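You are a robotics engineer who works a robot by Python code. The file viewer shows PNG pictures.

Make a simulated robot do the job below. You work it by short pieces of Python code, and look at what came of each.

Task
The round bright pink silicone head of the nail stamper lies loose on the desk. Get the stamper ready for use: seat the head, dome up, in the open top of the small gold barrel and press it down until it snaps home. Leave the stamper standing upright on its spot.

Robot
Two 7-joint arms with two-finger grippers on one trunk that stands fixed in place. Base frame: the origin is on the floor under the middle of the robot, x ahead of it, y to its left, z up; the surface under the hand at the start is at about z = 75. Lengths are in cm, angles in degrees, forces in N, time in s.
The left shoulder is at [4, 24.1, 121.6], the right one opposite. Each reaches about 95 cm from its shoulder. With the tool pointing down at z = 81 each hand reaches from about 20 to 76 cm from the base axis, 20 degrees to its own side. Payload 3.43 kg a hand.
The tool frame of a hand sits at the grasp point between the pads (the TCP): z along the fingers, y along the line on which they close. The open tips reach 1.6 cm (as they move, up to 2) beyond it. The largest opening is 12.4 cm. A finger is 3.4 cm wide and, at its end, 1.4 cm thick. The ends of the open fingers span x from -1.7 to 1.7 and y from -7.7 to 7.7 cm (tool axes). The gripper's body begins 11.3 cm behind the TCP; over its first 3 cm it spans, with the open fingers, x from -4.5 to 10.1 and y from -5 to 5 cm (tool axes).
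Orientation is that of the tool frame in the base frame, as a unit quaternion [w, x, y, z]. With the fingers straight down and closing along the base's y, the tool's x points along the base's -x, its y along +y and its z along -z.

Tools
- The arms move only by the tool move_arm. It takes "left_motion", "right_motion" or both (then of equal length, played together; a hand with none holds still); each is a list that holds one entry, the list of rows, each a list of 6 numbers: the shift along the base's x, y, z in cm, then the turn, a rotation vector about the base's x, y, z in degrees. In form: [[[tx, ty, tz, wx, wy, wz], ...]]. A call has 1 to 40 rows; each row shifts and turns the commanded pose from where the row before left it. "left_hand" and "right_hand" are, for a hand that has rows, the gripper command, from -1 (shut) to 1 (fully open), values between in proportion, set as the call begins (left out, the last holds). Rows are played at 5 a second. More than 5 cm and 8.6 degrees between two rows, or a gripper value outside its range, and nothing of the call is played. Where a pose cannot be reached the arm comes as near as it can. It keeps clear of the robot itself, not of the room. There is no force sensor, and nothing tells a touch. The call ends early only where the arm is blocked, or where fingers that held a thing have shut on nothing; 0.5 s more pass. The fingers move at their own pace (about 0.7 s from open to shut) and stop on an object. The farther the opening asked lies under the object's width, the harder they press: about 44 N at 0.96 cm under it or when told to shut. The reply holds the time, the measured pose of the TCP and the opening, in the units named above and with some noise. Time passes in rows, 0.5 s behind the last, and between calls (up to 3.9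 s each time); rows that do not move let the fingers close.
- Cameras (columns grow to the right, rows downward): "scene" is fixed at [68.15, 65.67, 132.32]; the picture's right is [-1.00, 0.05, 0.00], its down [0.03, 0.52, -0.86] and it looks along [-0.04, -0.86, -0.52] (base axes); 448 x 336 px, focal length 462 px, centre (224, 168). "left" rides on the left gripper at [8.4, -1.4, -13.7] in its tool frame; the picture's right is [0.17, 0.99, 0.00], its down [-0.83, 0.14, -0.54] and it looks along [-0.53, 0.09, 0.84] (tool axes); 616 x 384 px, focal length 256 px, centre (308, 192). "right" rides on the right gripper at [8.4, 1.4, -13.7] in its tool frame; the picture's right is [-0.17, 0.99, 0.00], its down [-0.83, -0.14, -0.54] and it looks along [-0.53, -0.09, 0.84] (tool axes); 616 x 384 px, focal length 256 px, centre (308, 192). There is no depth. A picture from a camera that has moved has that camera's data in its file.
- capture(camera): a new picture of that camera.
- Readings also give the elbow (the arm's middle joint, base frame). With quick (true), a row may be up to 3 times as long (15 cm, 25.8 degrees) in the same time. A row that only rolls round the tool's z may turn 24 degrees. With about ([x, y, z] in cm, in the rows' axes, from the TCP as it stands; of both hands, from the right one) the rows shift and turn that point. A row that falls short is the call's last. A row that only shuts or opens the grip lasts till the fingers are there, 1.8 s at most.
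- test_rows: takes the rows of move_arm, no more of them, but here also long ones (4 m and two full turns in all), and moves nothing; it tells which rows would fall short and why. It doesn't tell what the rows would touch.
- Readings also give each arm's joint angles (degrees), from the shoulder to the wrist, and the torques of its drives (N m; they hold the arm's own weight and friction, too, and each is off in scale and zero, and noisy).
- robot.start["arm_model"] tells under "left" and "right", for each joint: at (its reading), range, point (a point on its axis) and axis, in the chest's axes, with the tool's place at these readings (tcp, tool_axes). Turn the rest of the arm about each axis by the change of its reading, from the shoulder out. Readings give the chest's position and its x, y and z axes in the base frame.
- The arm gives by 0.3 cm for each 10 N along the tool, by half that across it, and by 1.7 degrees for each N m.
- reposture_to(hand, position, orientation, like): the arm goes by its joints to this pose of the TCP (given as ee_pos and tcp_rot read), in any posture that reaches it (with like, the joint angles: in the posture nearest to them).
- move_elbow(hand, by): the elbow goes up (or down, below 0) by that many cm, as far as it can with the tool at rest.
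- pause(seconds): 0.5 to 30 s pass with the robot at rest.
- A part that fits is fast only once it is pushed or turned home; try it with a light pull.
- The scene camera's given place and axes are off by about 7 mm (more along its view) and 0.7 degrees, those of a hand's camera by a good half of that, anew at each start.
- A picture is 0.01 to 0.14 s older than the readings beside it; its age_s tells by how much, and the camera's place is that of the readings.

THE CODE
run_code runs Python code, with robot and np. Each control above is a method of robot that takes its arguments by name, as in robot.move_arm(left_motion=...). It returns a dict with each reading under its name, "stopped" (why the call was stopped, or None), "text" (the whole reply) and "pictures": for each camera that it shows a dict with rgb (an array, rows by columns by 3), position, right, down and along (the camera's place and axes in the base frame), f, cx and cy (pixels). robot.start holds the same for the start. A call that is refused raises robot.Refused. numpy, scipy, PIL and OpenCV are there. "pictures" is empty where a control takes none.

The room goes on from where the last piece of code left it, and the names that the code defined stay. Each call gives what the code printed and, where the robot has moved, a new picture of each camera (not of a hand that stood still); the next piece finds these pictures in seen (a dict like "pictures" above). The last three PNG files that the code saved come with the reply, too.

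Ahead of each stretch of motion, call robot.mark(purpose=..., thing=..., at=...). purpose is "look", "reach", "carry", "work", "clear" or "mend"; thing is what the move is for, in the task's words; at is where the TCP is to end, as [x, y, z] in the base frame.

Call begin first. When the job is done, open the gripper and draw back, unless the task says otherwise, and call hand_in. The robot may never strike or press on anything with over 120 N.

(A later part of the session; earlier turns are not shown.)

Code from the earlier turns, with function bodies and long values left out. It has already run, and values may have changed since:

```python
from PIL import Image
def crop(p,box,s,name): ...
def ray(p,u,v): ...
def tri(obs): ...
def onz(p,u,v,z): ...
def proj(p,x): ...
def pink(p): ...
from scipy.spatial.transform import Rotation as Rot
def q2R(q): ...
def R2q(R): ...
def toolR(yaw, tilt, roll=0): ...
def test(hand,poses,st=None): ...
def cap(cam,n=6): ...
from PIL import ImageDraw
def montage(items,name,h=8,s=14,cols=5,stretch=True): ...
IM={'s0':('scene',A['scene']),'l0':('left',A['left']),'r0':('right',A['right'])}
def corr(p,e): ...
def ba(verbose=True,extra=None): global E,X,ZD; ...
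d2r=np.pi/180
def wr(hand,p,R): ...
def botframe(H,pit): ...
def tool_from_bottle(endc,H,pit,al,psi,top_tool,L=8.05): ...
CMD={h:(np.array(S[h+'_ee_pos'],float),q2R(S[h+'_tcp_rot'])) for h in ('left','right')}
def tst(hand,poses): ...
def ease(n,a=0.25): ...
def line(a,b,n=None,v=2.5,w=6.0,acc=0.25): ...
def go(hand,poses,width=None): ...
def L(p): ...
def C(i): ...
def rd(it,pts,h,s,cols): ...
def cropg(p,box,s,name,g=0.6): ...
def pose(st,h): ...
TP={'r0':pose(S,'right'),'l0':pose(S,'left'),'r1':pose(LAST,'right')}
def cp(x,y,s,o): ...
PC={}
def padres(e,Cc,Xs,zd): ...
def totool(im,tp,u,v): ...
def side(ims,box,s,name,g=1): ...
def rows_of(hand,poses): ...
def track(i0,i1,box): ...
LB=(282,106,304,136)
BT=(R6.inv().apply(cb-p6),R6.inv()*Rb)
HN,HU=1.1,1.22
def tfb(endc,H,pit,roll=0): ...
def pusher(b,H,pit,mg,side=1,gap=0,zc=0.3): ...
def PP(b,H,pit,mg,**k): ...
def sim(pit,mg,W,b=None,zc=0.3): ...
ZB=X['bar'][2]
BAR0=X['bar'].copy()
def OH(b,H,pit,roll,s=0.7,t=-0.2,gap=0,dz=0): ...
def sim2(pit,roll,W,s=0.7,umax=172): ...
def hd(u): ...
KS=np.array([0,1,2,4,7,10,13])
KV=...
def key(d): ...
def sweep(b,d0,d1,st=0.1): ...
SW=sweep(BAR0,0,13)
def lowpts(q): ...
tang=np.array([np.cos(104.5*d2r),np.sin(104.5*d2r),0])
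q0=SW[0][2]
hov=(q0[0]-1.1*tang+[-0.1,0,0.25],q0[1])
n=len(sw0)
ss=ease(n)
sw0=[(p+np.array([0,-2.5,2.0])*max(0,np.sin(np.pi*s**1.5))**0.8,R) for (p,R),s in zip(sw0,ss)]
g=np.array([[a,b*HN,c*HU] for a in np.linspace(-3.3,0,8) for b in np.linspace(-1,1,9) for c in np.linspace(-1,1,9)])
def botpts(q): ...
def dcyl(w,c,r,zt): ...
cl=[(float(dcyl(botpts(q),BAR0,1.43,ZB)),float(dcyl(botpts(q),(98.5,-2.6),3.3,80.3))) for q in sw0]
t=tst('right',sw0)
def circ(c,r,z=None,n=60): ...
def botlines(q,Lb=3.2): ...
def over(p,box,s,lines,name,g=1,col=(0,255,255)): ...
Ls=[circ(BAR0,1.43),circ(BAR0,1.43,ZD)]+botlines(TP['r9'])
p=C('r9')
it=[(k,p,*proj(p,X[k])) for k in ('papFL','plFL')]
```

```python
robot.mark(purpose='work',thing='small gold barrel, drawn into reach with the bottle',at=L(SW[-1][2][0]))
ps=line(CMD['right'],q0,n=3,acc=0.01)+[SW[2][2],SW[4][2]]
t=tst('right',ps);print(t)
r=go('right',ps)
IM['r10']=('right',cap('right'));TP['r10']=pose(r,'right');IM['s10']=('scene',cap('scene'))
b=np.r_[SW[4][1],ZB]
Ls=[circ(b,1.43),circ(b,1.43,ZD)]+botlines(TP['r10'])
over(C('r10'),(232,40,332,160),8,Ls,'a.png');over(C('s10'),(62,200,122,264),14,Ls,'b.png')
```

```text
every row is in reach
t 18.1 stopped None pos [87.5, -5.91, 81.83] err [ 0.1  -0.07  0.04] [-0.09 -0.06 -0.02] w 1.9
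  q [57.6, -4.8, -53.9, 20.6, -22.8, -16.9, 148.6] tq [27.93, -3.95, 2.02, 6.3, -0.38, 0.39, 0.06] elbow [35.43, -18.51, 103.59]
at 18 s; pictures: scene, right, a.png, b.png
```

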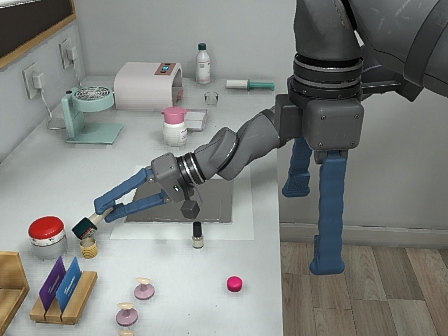

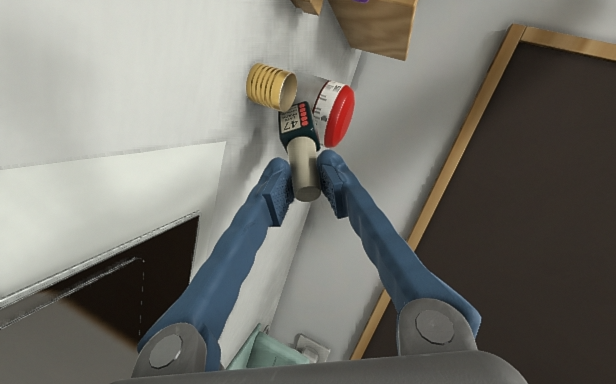

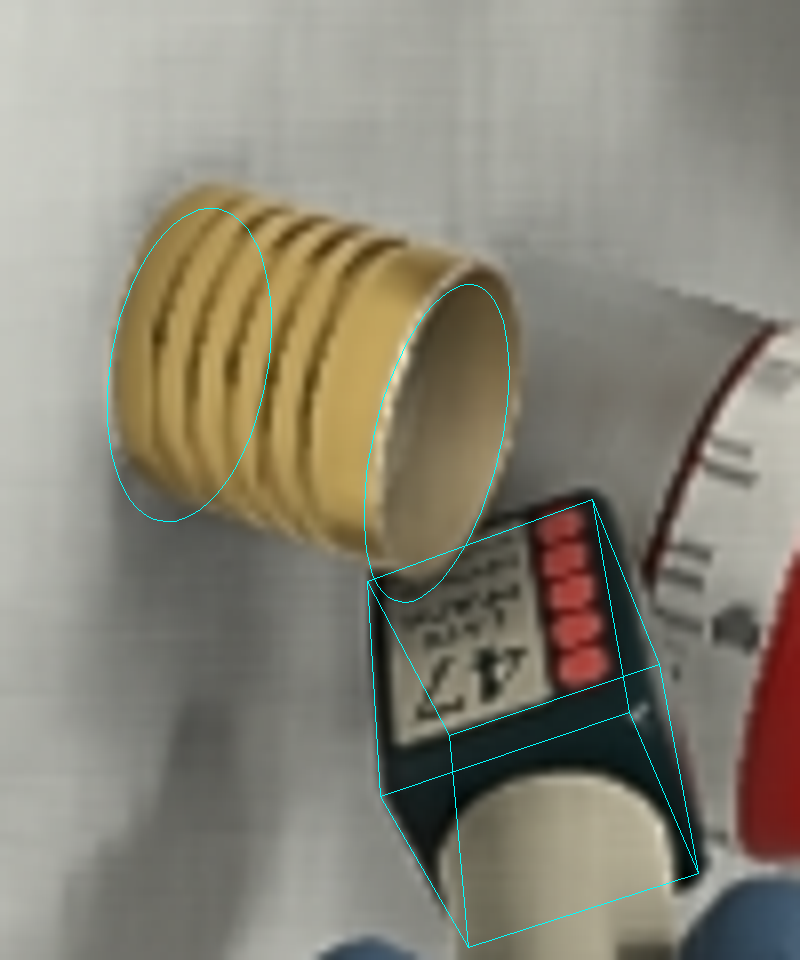

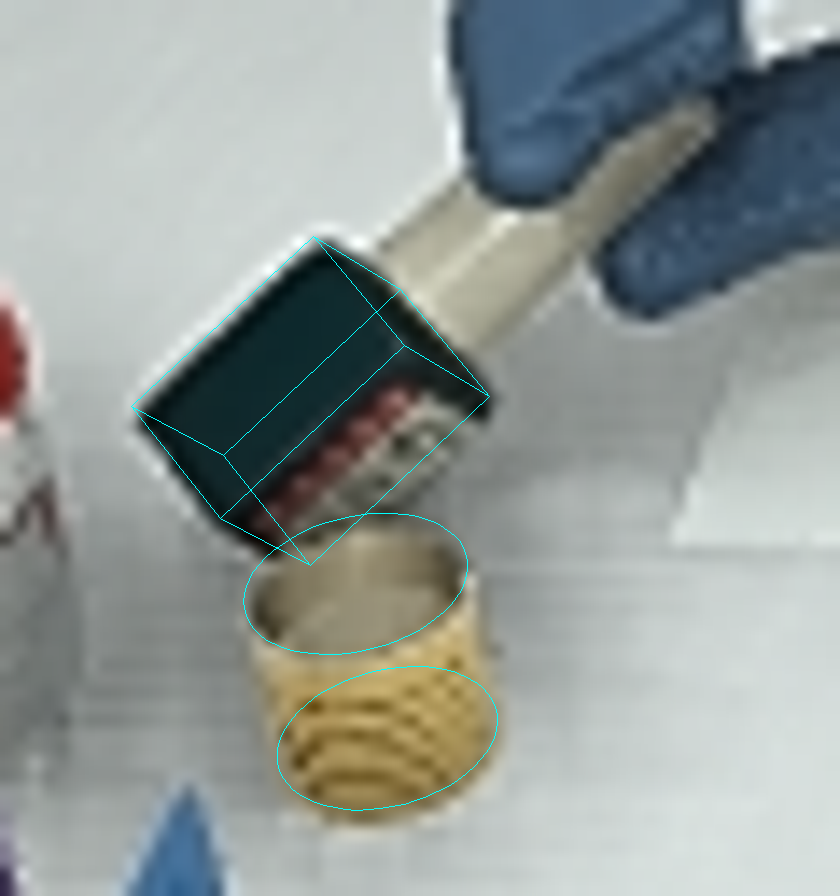

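```python
from scipy.ndimage import map_coordinates,gaussian_filter
from scipy.spatial import ConvexHull
from scipy.optimize import minimize
RB=1.45
def goldf(p):
    a=np.asarray(p['rgb']).astype(float);return gaussian_filter(np.clip((np.minimum(a[...,0],1.3*a[...,1])-a[...,2])/(a.sum(-1)+60),-0.02,0.15),0.5)
def silsc(p,f,pts,dd=1.0):
    uv=proj(p,pts);h=uv[ConvexHull(uv).vertices];h=np.vstack([h,h[:1]]);s=np.r_[0,np.cumsum(np.linalg.norm(np.diff(h,axis=0),axis=1))]
    t=np.linspace(0,s[-1],200,endpoint=False);c=np.stack([np.interp(t,s,h[:,j]) for j in (0,1)],1)
    tg=np.roll(c,-1,0)-np.roll(c,1,0);tg/=np.linalg.norm(tg,axis=1)[:,None];nn=np.stack([tg[:,1],-tg[:,0]],1)
    sm=lambda q:map_coordinates(f,[q[:,1]-.5,q[:,0]-.5],order=1,mode='nearest')
    return np.mean(sm(c-nn*dd)-sm(c+nn*dd))
def fitbar(ims,b0,rng=1.0):
    ps=[C(i) for i in ims];fs=[goldf(p) for p in ps]
    sc=lambda b,dd=1.0:-sum(silsc(p,f,np.vstack([circ(b,RB,ZB),circ(b,RB,ZD+0.05)]),dd) for p,f in zip(ps,fs))
    G=[np.array(b0[:2])+[x,y] for x in np.linspace(-rng,rng,13) for y in np.linspace(-rng,rng,13)]
    b=min(G,key=lambda b:sc(b,2.0));s=minimize(sc,b,method='Nelder-Mead',options=dict(xatol=.005,fatol=1e-6,initial_simplex=[b,b+[.1,0],b+[0,.1]]));return s.x
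print(fitbar(['s9'],BAR0),fitbar(['r9'],BAR0),fitbar(['s9','r9'],BAR0))
b=fitbar(['s10','r10'],SW[4][1]);print(fitbar(['s10'],b),fitbar(['r10'],b),b)
def incontact(q,b):
    Rb=q[1]*BT[1];a,n,up=Rb.as_matrix().T;u=np.array([n[0],n[1],0]);u/=np.linalg.norm(u)
    return Rb.inv().apply(np.r_[b[:2],ZB]-1.43*u-q[0]-q[1].apply(BT[0])).round(2)
print('contact (a,n,up)',incontact(TP['r10'],b))
```

```text
[91.44068367 -1.56563869] [91.31629673 -1.72064077] [91.38089585 -1.69562631]
[91.08827017 -0.97923945] [91.18439224 -1.05416487] [91.14548788 -1.04597113]
contact (a,n,up) [-0.3   1.42 -0.1 ]
at 18 s; pictures: none, as the robot has not moved
```

```python
def sweep(b,d0,d1,st=0.1,gap=0.3):
    b=np.array(b[:2],float);out=[]
    for d in np.arange(d0,d1+1e-6,st):
        q,u,el=OH(b,*key(d),gap=gap);out.append((d,b.copy(),q,u,el));b=b+st*u[:2]
    return out
SW=sweep(b,0.4,3.0);ps=[SW[i][2] for i in (2,5,8,12,16,20,23,26)]
print([round(float(wr('right',*q)),2) for q in ps]);t=tst('right',ps);print(t)
def look(k,hand,r):
    i=hand[0]+str(k);IM[i]=(hand,cap(hand));TP[i]=pose(r,hand);IM['s'+str(k)]=('scene',cap('scene'))
def chk(k,b0):
    b=fitbar([f's{k}',f'r{k}'],b0);print('barrel',fitbar([f's{k}'],b),fitbar([f'r{k}'],b),b,'planned',b0,'contact',incontact(TP[f'r{k}'],b))
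    Ls=[circ(b,RB,ZB),circ(b,RB,ZD)]+botlines(TP[f'r{k}']);u,v=proj(C(f's{k}'),np.r_[b,ZB]).astype(int)
    over(C(f'r{k}'),(232,50,342,190),7,Ls,'a.png');over(C(f's{k}'),(u-30,v-36,u+30,v+24),14,Ls,'b.png');return b
if 'every' in t:
    r=go('right',ps);look(11,'right',r);b=chk(11,SW[-1][1]);crop(IM['s11'][1],(120,150,240,260),8,'c.png')
```

```text
[69.91, 69.86, 69.82, 69.75, 69.69, 69.59, 69.51, 69.44]
every row is in reach
t 20.3 stopped None pos [86.83, -3.92, 81.88] err [ 0.09  0.02 -0.12] [0.14 0.03 0.2 ] w 1.9
  q [58.8, -0.1, -67.7, 25.6, -8.8, -9.8, 132.3] tq [28.23, -2.64, 3.26, 4.62, -0.15, 0.41, 0.0] elbow [36.4, -21.47, 103.54]
barrel [89.36905626  0.71184307] [89.14054798  0.65829836] [89.2570968   0.67414922] planned [89.15617641  0.61707371] contact [-0.82  1.31 -0.  ]
at 20 s; pictures: scene, right, a.png, b.png, c.png
```

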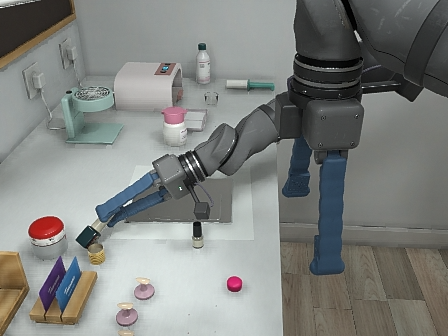

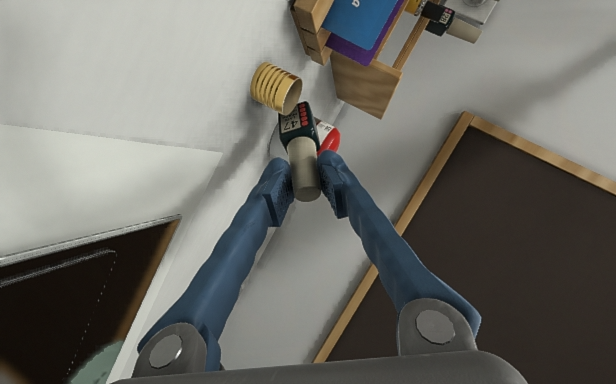

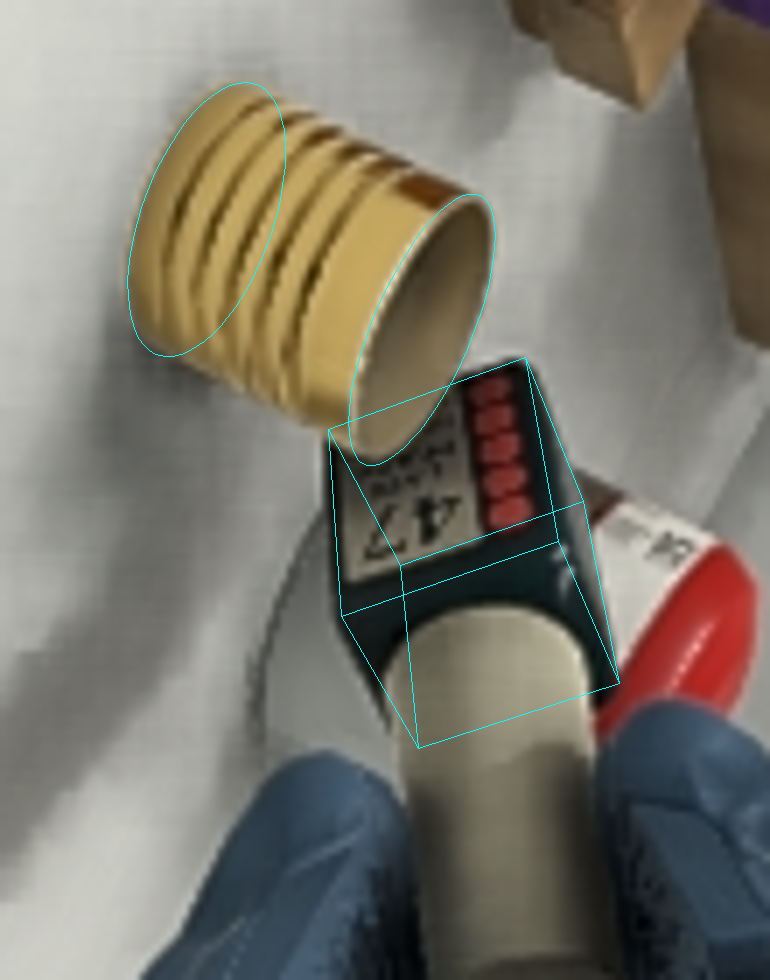

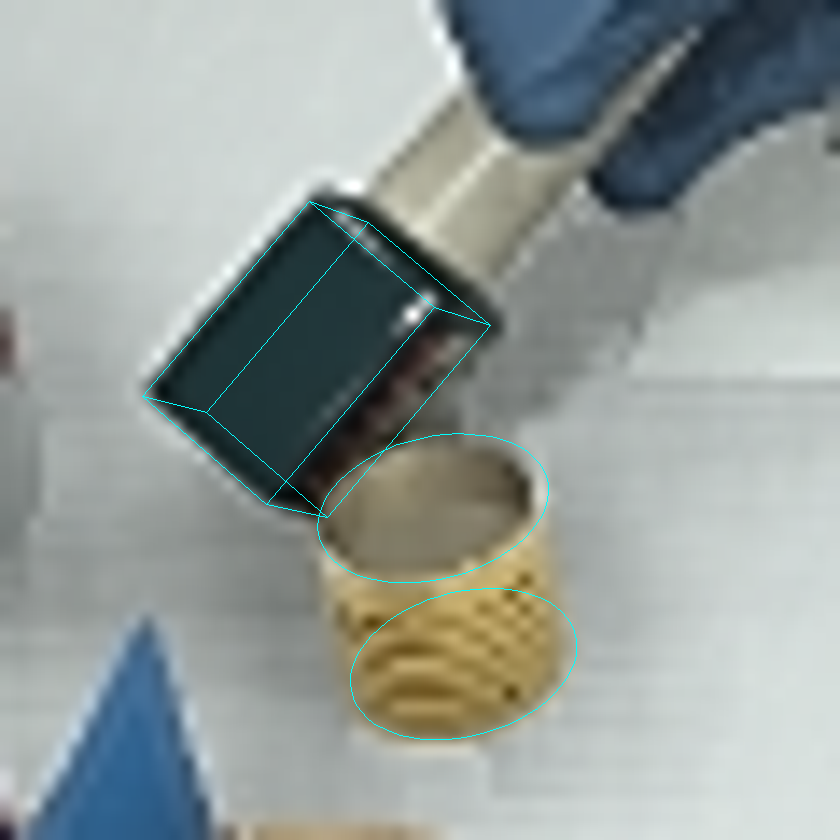

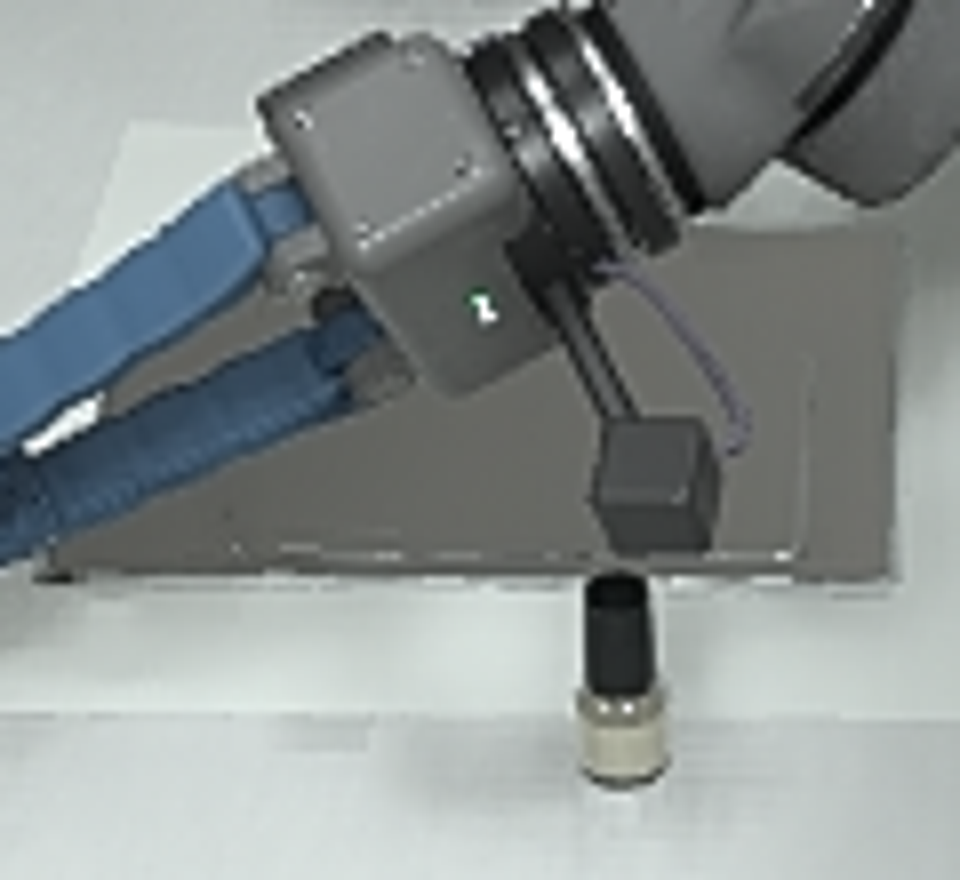

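```python
KS=np.array([0,1,2,4,7,10,14,30]);KV=np.array([[30,30,-17,.3],[31.5,33,-27,.4],[34,34,-31,.6],[41,35,-32,.8],[50,38,-33,1.1],[50,45,-37,1.2],[43,53,-44,1.2],[43,53,-44,1.2]])
def handpts(w=1.9):
    P_=[]
    for sg in (1,-1):
        for s in np.linspace(0,1,20):
            for x in (-1.7,0,1.7):
                for yo in (0,1.5): P_.append([x,sg*((w/2+yo)*(1-s)+(3+yo*1.35)*s),2*(1-s)-10.5*s])
    P_+=[[x,y,z] for x in np.linspace(-4.5,3,6) for y in np.linspace(-5.5,5.5,8) for z in np.linspace(-11.3,-24,10)]
    P_+=[[x,y,z] for x in np.linspace(3,10.7,6) for y in np.linspace(-3,3,4) for z in np.linspace(-12.5,-17,4)]
    return np.array(P_)
HP=handpts()
OBST={'mini':(X['mini'],1.1,80.1),'stand':((79.8,9.4),1.9,79.2),'head':(X['head'],1.35,76.6),'timer':((98.5,-2.6),3.3,80.3),'rack':((88.9,6.0),0.6,76.6)}
def clear(ps,obst=None):
    o={}
    for k,c in (obst or OBST).items(): o[k]=float(min(dcyl(np.vstack([botpts(q),q[0]+q[1].apply(HP)]),*c) for q in ps))
    o['desk']=round(float(min(np.vstack([botpts(q),q[0]+q[1].apply(HP)])[:,2].min() for q in ps)-ZD),2);return o
SW=sweep(b,3.0,23,gap=0.2)
for d,bb,q,u,el in SW[::20]: print(round(d,1),bb.round(2),round(hd(u)),round(el),q[0].round(1),round(wr('right',*q),2))
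print(clear([s[2] for s in SW[::3]]),tst('right',[s[2] for s in SW[5::5]]))
ps=[SW[i][2] for i in (2,6,11,17,23,29,35,41,47,53,59,64,68,70)]
t=tst('right',ps);print(t)
if 'every' in t:
    robot.mark(purpose='work',thing='small gold barrel, drawn into reach with the bottle',at=L(SW[-1][2][0]))
    r=go('right',ps);look(12,'right',r);b=chk(12,SW[70][1])
```

```text
3.0 [89.26  0.67] 147 26 [86.8 -3.8 82. ] 69.48
5.0 [87.52  1.66] 154 26 [85.8 -2.9 82. ] 69.04
7.0 [85.67  2.41] 162 25 [84.6 -2.  82.1] 68.63
9.0 [83.75  2.97] 166 25 [83.  -1.  82.4] 67.25
11.0 [81.79  3.4 ] 169 25 [81.2 -0.1 82.7] 65.7
13.0 [79.83  3.77] 170 25 [79.3  0.8 83. ] 64.14
15.0 [77.86  4.1 ] 171 25 [77.3  1.4 83.1] 62.65
17.0 [75.88  4.43] 171 25 [75.4  1.7 83.1] 61.02
19.0 [73.91  4.75] 171 25 [73.4  2.  83.1] 59.42
21.0 [71.94  5.08] 171 25 [71.4  2.3 83.1] 57.84
23.0 [69.96  5.41] 171 25 [69.5  2.7 83.1] 56.28
{'mini': 0.0, 'stand': 1.82, 'head': 6.3, 'timer': 2.6, 'rack': 2.49, 'desk': 1.24} every row is in reach
every row is in reach
t 23.6 stopped None pos [82.37, -0.58, 82.57] err [ 0.23 -0.08  0.  ] [-0.14  0.17 -0.03] w 1.9
  q [75.2, 8.5, -114.5, 46.7, 20.1, -10.8, 138.2] tq [28.81, -2.01, 5.97, -1.82, -0.2, 0.24, -0.03] elbow [39.32, -26.81, 110.98]
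barrel [82.9574246   3.84447193] [83.03830771  3.91928779] [82.99826017  3.90005207] planned [82.77344028  3.19825391] contact [-0.84  1.42  0.52]
at 24 s; pictures: scene, right, a.png, b.png
```

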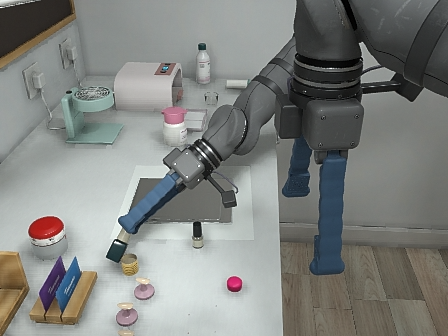

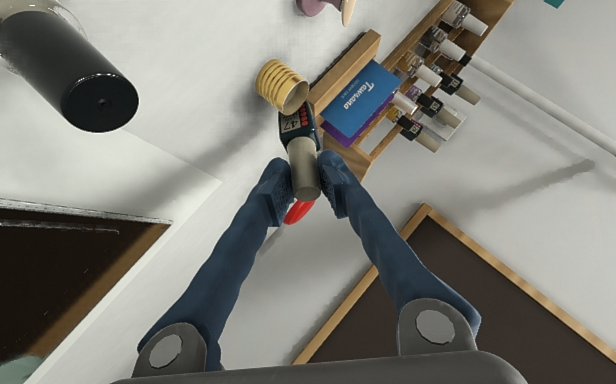

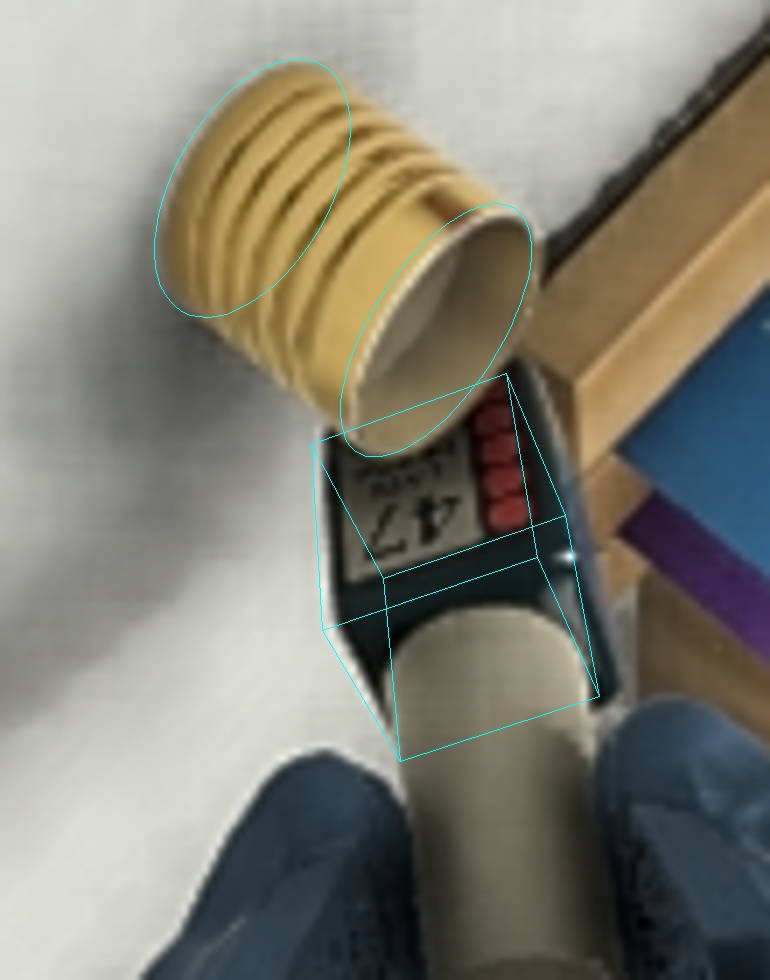

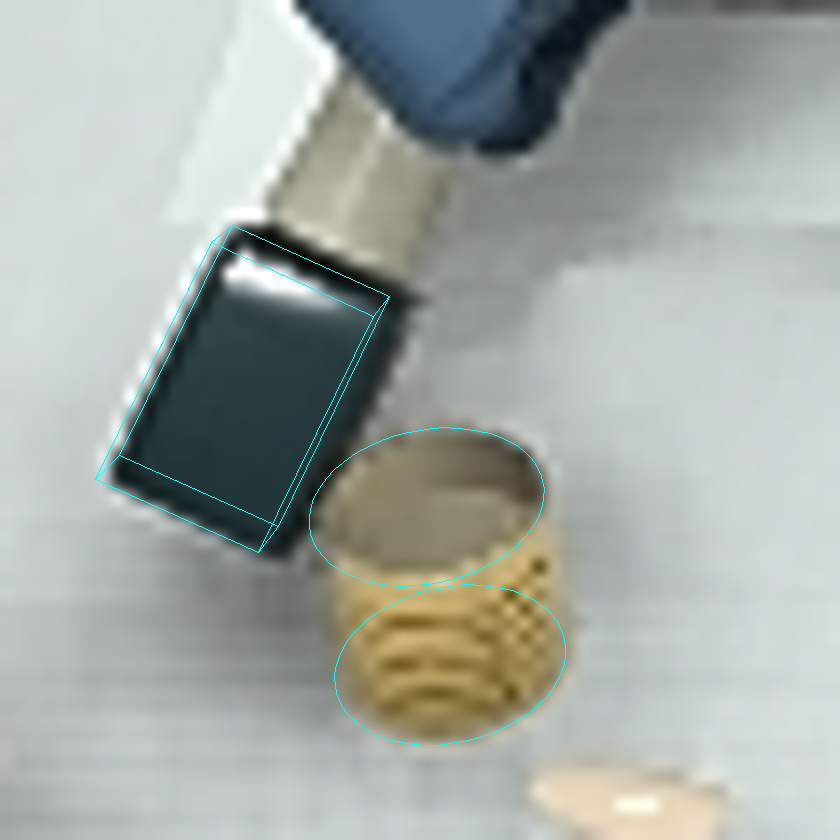

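```python
print('mini shift in scene',track('s0','s12',(190,222,205,250)))
T2C={}
for h,ims in (('right',['r0','r2','r5','r6','r8']),('left',['l0'])):
    o=[];Rs=[]
    for i in ims:
        p=IM[i][1];p0,R0=TP[i];o.append(R0.inv().apply(p['position']-p0));Rs.append((R0.inv()*Rot.from_matrix(np.array([p['right'],p['down'],p['along']]).T)).as_quat())
    print(h,np.round(o,2).tolist());T2C[h]=(np.median(o,0),Rot.from_quat(Rs).mean())
def toolpose(i):
    h,p=IM[i];R=Rot.from_matrix(np.array([p['right'],p['down'],p['along']]).T)*T2C[h][1].inv();return (p['position']-R.apply(T2C[h][0]),R)
for i in ('r9','r10','r11','r12'): print(i,(toolpose(i)[0]-TP[i][0]).round(2));TP[i]=toolpose(i)
def look(k,hand,r=None):
    i=hand[0]+str(k);IM[i]=(hand,cap(hand));TP[i]=toolpose(i);IM['s'+str(k)]=('scene',cap('scene'))
print(incontact(TP['r12'],b),track('r9','r12',LB))
HP=np.array([p for p in handpts() if p[0]<=3.01]+[[x,y,z] for x in (7,8.5,10.2) for y in (0,1.5,3) for z in (-13,-14.5,-16.3)])
print('done part',clear([s[2] for s in SW[:71:2]]))
KV[5]=[50,45,-37,1.2];KV[6]=[48,53,-44,1.2];KV[7]=[48,53,-44,1.2];KS[6]=13
def sweep(b,d0,d1,st=0.1,gap=0.2,dh=-5):
    b=np.array(b[:2],float);out=[]
    for d in np.arange(d0,d1+1e-6,st):
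        q,u,el=OH(b,*key(d),gap=gap);out.append((d,b.copy(),q,u,el));b=b+st*Rot.from_euler('z',dh,degrees=True).apply(u)[:2]
    return out
SW=sweep(b,10,23)
for d,bb,q,u,el in SW[::20]: print(round(d,1),bb.round(2),round(hd(u)),round(el),q[0].round(1),clear([q]))
print(tst('right',[s[2] for s in SW[5::5]]))
```

```text
mini shift in scene (0.99, array([ 0.1 , -0.04]))
right [[8.36, 1.36, -13.67], [8.45, 1.36, -13.7], [8.31, 1.35, -13.81], [8.29, 1.4, -13.82], [8.24, 1.37, -13.56]]
left [[8.35, -1.42, -13.65]]
r9 [-0.01 -0.    0.02]
r10 [0.05 0.14 0.06]
r11 [-0.06 -0.01  0.02]
r12 [-0.21  0.21  0.14]
[-0.76  1.24  0.22] (0.443, array([-1.22,  1.54]))
done part {'mini': 2.28, 'stand': 4.96, 'head': 10.41, 'timer': 2.6, 'rack': 2.48, 'desk': 1.24}
10.0 [83.   3.9] 168 25 [82.4  0.2 82.6] {'mini': 4.64, 'stand': 4.67, 'head': 10.11, 'timer': 9.31, 'rack': 2.46, 'desk': 1.24}
12.0 [81.06  4.4 ] 173 25 [80.7  1.3 82.9] {'mini': 4.22, 'stand': 2.77, 'head': 10.12, 'timer': 11.32, 'rack': 3.58, 'desk': 1.25}
14.0 [79.09  4.75] 176 25 [78.8  2.  83.1] {'mini': 3.46, 'stand': 1.31, 'head': 10.38, 'timer': 13.29, 'rack': 5.28, 'desk': 1.26}
16.0 [77.12  5.08] 176 25 [76.9  2.3 83.1] {'mini': 2.49, 'stand': 0.79, 'head': 10.72, 'timer': 15.23, 'rack': 7.13, 'desk': 1.26}
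18.0 [75.15  5.4 ] 176 25 [74.9  2.6 83.1] {'mini': 1.89, 'stand': 0.68, 'head': 10.66, 'timer': 17.18, 'rack': 9.02, 'desk': 1.26}
20.0 [73.17  5.73] 176 25 [72.9  2.9 83.1] {'mini': 1.99, 'stand': 1.56, 'head': 8.82, 'timer': 19.14, 'rack': 10.94, 'desk': 1.26}
22.0 [71.2   6.05] 176 25 [70.9  3.3 83.1] {'mini': 2.51, 'stand': 3.13, 'head': 6.94, 'timer': 21.11, 'rack': 12.89, 'desk': 1.26}
every row is in reach
at 24 s; pictures: scene
```

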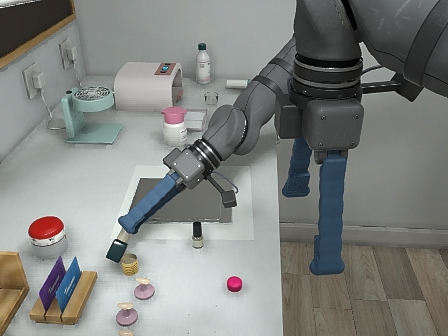

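```python
KS=np.array([10,11.2,13,17,20,30]);KV=np.array([[50,45,-37,.9],[56,48,-39,.9],[56,55,-45,.9],[52,58,-48,.9],[40,58,-48,.9],[40,58,-48,.9]])
_OH=OH
def sweep(b,d0,d1,st=0.1,gap=0.2,dh=-5):
    b=np.array(b[:2],float);out=[]
    for d in np.arange(d0,d1+1e-6,st):
        q,u,el=OH(b,*key(d),t=0.0,gap=gap);out.append((d,b.copy(),q,u,el));b=b+st*Rot.from_euler('z',dh,degrees=True).apply(u)[:2]
    return out
SW=sweep(b,10,23)
for d,bb,q,u,el in SW[::20]: print(round(d,1),bb.round(2),round(hd(u)),round(el),q[0].round(1),clear([q]))
ps=[SW[i][2] for i in (2,6,11,17,24,32,40,48,56,63,68,70)]
t=tst('right',ps);c=clear(ps);print(t,c)
if 'every' in t and min(c.values())>1.0:
    r=go('right',ps);look(13,'right',r);b=chk(13,SW[70][1])
```

```text
10.0 [83.   3.9] 168 25 [82.2 -0.1 82.7] {'mini': 4.89, 'stand': 4.79, 'head': 10.38, 'timer': 9.27, 'rack': 2.75, 'desk': 1.33}
12.0 [81.03  4.25] -179 25 [81.   0.9 83.1] {'mini': 5.5, 'stand': 2.74, 'head': 11.81, 'timer': 11.38, 'rack': 3.71, 'desk': 1.39}
14.0 [79.04  4.29] -175 24 [79.2  1.5 83.4] {'mini': 4.72, 'stand': 1.67, 'head': 12.24, 'timer': 13.29, 'rack': 5.44, 'desk': 1.44}
16.0 [77.04  4.28] -175 23 [77.2  1.7 83.5] {'mini': 3.47, 'stand': 1.47, 'head': 12.52, 'timer': 15.13, 'rack': 7.36, 'desk': 1.45}
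18.0 [75.04  4.3 ] -179 23 [75.   1.8 83.6] {'mini': 2.24, 'stand': 1.78, 'head': 10.93, 'timer': 16.96, 'rack': 9.4, 'desk': 1.46}
20.0 [73.05  4.56] 173 23 [72.7  2.1 83.6] {'mini': 1.81, 'stand': 2.84, 'head': 9.17, 'timer': 18.9, 'rack': 11.41, 'desk': 1.46}
22.0 [71.1   4.97] 173 23 [70.7  2.5 83.6] {'mini': 2.28, 'stand': 3.96, 'head': 7.28, 'timer': 20.89, 'rack': 13.31, 'desk': 1.46}
every row is in reach {'mini': 2.93, 'stand': 1.41, 'head': 10.58, 'timer': 9.49, 'rack': 2.78, 'desk': 1.34}
t 26.8 stopped None pos [76.2, 1.82, 83.64] err [0.02 0.06 0.07] [-0.03 -0.06 -0.08] w 1.9
  q [90.2, 6.6, -134.9, 64.4, 35.6, -15.9, 133.7] tq [27.25, -0.18, 6.9, -3.18, -0.13, 0.01, 0.02] elbow [40.43, -26.18, 119.29]
barrel [76.04157366  4.23230327] [76.08215997  3.98471635] [76.08450483  4.00526991] planned [76.03554652  4.27211355] contact [-0.97  1.29 -0.11]
at 27 s; pictures: scene, right, a.png, b.png
```

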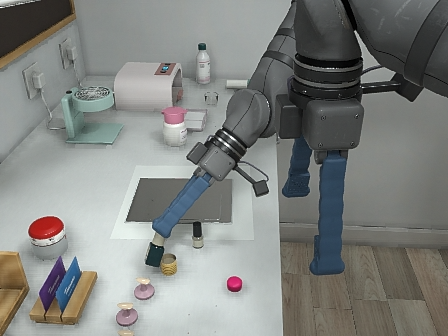

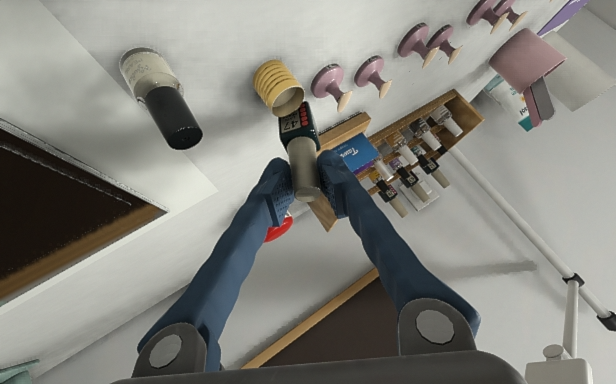

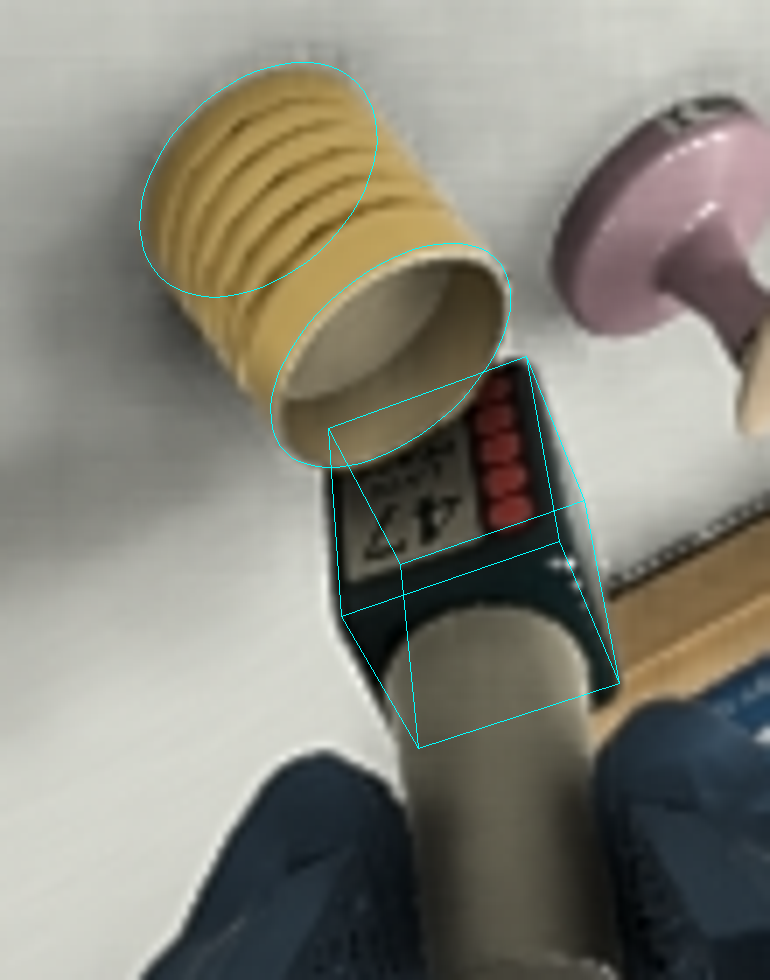

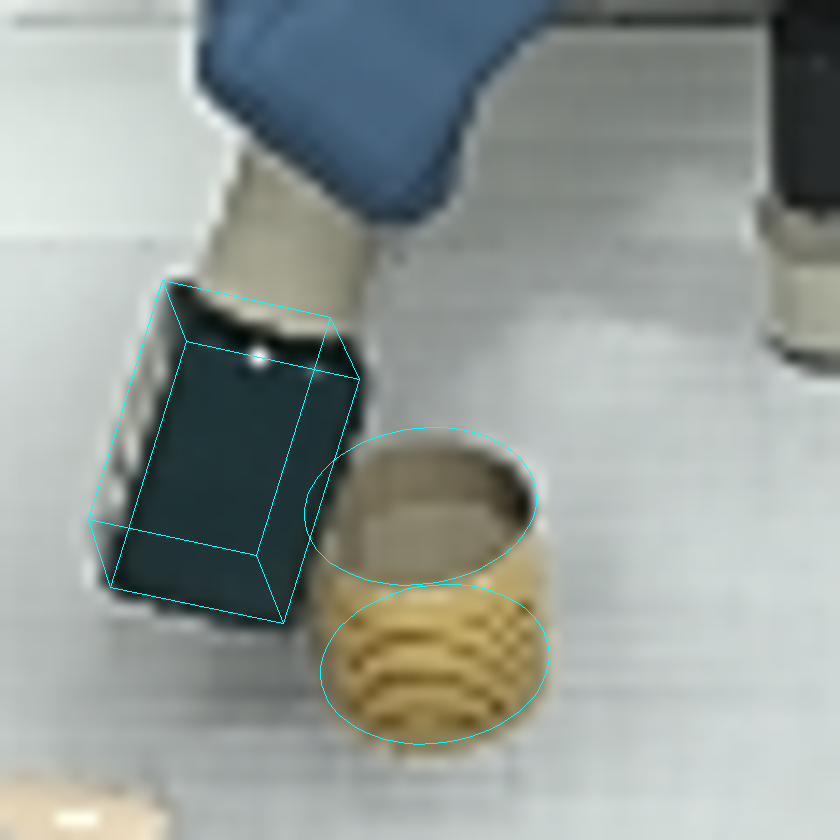

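```python
b=np.array([76.07,4.1])
KV[4][0]=38;KV[5][0]=38
SW=sweep(b,17,23.4,dh=-3)
ps=[SW[i][2] for i in (2,6,12,19,27,35,43,51,57,62,64)];bE=SW[-1][1];print(bE)
qe=ps[-1];up1=(qe[0]+[0.7,-0.2,0.4],qe[1]);up2=(qe[0]+[1.5,-0.8,2.2],qe[1]);up3=(qe[0]+[2.0,-1.8,4.6],qe[1])
PARK=(np.array([71.0,-12,90.5]),tfb([0,0,0],72,55,-8)[1])
ps2=[up1,up2,up3]+line(up3,PARK,n=8,acc=0.15)
ps2=ps2[:3]+[(p+[0,0,1.2*np.sin(np.pi*s)],R) for (p,R),s in zip(ps2[3:],ease(8,.15))]
pb=[PP(bb,H,pit,0,side=-1,gap=0.2) for bb,H,pit in ((bE,80,55),((76,3.8),78,52),((82,2.4),72,40),((87,0.6),66,32),((89.5,-0.6),62,28),(BAR0,58,27))]
print([round(float(wr('right',*q)),2) for q in pb],[clear([q]) for q in pb])
print(tst('right',ps+ps2+pb))
t=tst('right',ps+ps2);c=clear(ps+ps2);print(t,c,clear(ps2,{'bar':(bE,1.45,ZB)}))
if 'every' in t and min(c.values())>1.0:
    robot.mark(purpose='work',thing='small gold barrel, drawn into reach with the bottle',at=L(qe[0]))
    r=go('right',ps);look(14,'right',r);b=chk(14,bE)
    robot.mark(purpose='clear',thing='small gold barrel',at=L(PARK[0]))
    r=go('right',ps2);look(15,'right',r)
```

```text
[69.75742502  5.02420447]
[56.97, 61.74, 65.32, 68.39, 69.78, 70.62] [{'mini': 3.21, 'stand': 9.6, 'head': 0.7, 'timer': 26.83, 'rack': 19.84, 'desk': 0.3}, {'mini': 0.18, 'stand': 4.13, 'head': 6.96, 'timer': 20.52, 'rack': 13.5, 'desk': 0.3}, {'mini': 1.54, 'stand': 2.53, 'head': 13.27, 'timer': 14.68, 'rack': 7.55, 'desk': 0.3}, {'mini': 5.22, 'stand': 5.49, 'head': 14.41, 'timer': 10.11, 'rack': 4.04, 'desk': 0.3}, {'mini': 5.71, 'stand': 8.04, 'head': 14.52, 'timer': 7.3, 'rack': 3.9, 'desk': 0.3}, {'mini': 5.26, 'stand': 10.13, 'head': 14.61, 'timer': 5.05, 'rack': 4.11, 'desk': 0.3}]
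right hand would fall short: row 28 (row 28: the arm is stretched; short by 1.1 cm and 2.0 degrees; no clear posture reaches the last pose from here)
every row is in reach {'mini': 1.65, 'stand': 1.66, 'head': 6.12, 'timer': 16.14, 'rack': 8.56, 'desk': 1.46} {'bar': 0.99, 'desk': 1.86}
t 29.5 stopped None pos [69.35, 2.56, 83.67] err [0.06 0.01 0.1 ] [-0.29 -0.21  0.3 ] w 1.9
  q [82.0, 13.7, -115.6, 83.3, 38.9, -54.4, 143.5] tq [25.14, -0.97, 9.42, 0.45, -0.83, -0.24, -0.05] elbow [39.63, -29.85, 115.24]
barrel [69.87534598  5.20944583] [69.72590341  5.02495033] [69.78723525  5.04453526] planned [69.75742502  5.02420447] contact [-0.93  1.25  0.11]
t 32.2 stopped None pos [71.07, -12.06, 90.56] err [ 0.07 -0.06  0.06] [ 0.01 -0.05 -0.08] w 1.9
  q [96.3, 33.9, -121.3, 85.7, 85.3, -25.8, 97.5] tq [25.1, -0.85, 9.86, -0.94, -0.24, 0.75, 0.01] elbow [35.97, -42.34, 123.15]
at 32 s; pictures: scene, right, a.png, b.png
```

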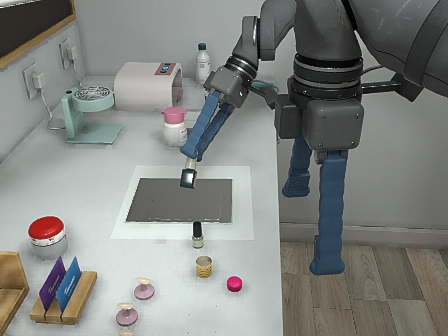

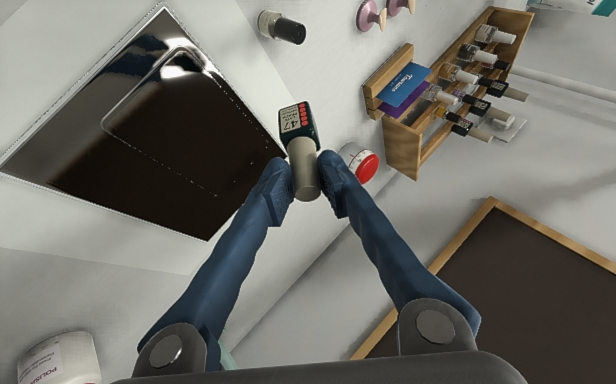

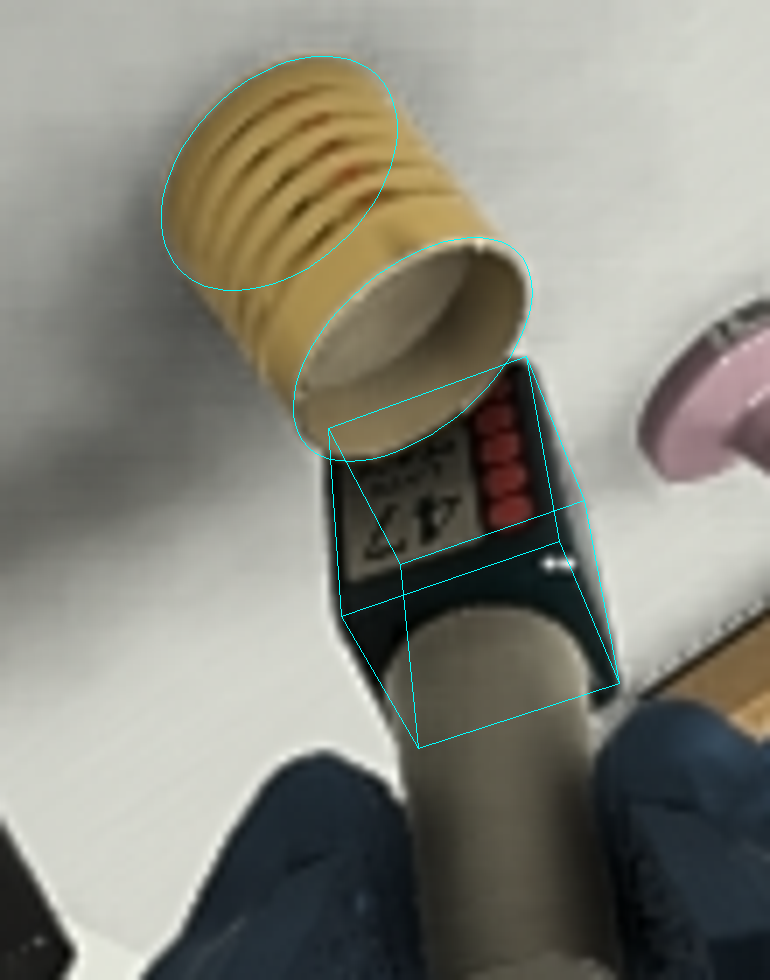

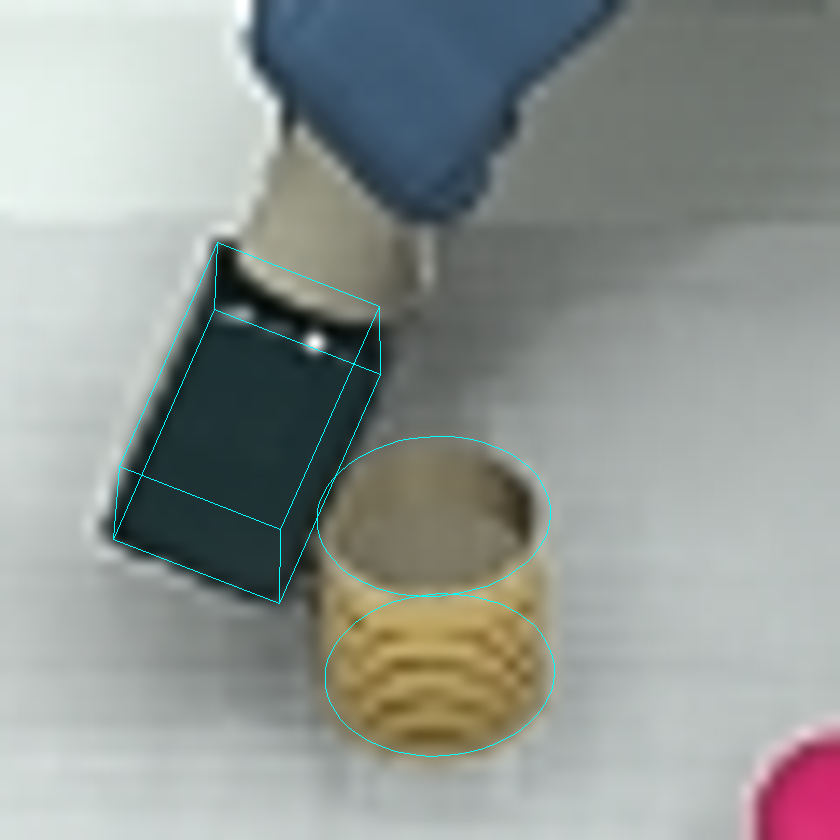

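```python
RL=toolR(0,5)
preL=np.array([64.4,8.85,82.5])
print(tst('left',[(preL,RL),([64.6,8.85,77],RL),([64.6,8.85,81],RL),([69.7,5.1,81],RL),([69.9,5.1,78],RL)]),wr('left',[69.9,5.1,78],RL))
robot.mark(purpose='reach',thing='pink silicone head',at=[64.6,8.8,77.1])
ps=line(CMD['left'],(preL,RL));ss=ease(len(ps))
ps=[(p+[0,0,3*np.sin(np.pi*s)],R) for (p,R),s in zip(ps,ss)]
r=go('left',ps,width=4.6);look(16,'left')
p=C('l16');b=np.array([69.8,5.1])
over(p,(220,70,400,230),6,[circ(b,1.42,ZB),circ(b,1.42,ZD),circ(X['head'],1.29,ZD),circ(X['head'],1.29,ZD+1)],'a.png')
```

```text
every row is in reach 69.19848892457523
t 35.4 stopped None pos [64.21, 8.96, 82.45] err [-0.19  0.11 -0.05] [0.   0.19 0.  ] w 4.61
  q [65.6, 15.4, -70.5, 66.0, 93.9, -106.5, 80.0] tq [23.6, -0.54, 6.38, 3.48, 0.04, 0.18, 0.37] elbow [37.05, 30.74, 107.53]
at 35 s; pictures: scene, left, a.png
```

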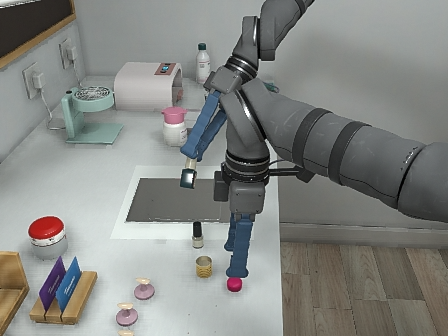

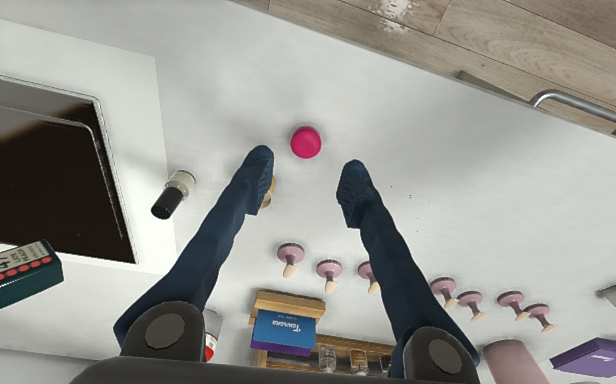

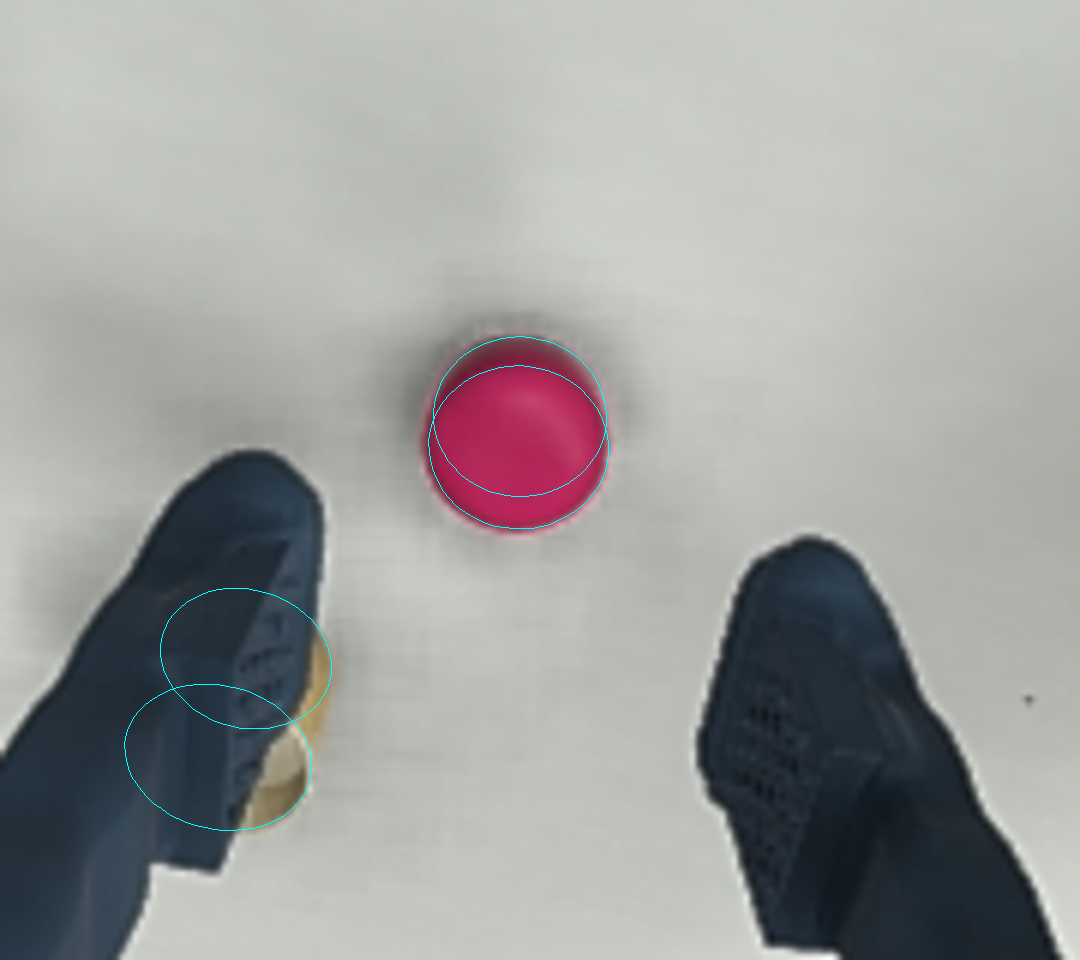

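```python
p=C('l16');it=[(k,p,*proj(p,X[k])) for k in ('papNL','plNL','plFL','mini')]
q=TP['l16'];pc=PC['w5']*[1,1,1]-[0,0.14,0]
it+=[(f'pad{sx}{sy}',p,*proj(p,q[0]+q[1].apply(pc*[sx,sy,1]))) for sx,sy in ((1,-1),(-1,-1),(1,1),(-1,1))]
montage(it,'a.png',h=14,s=10,cols=4)
ps_=C('s16')
tips=[q[0]+q[1].apply([[-1.7,sy*2.8,1.5],[-1.2,sy*2.8,2.0],[1.2,sy*2.8,2.0],[1.7,sy*2.8,1.5]]) for sy in (1,-1)]
over(ps_,(188,232,258,298),15,tips,'b.png',g=0.8)
crop(p,(284,120,328,164),22,'c.png')
```

```text
at 35 s; pictures: a.png, b.png, c.png
```

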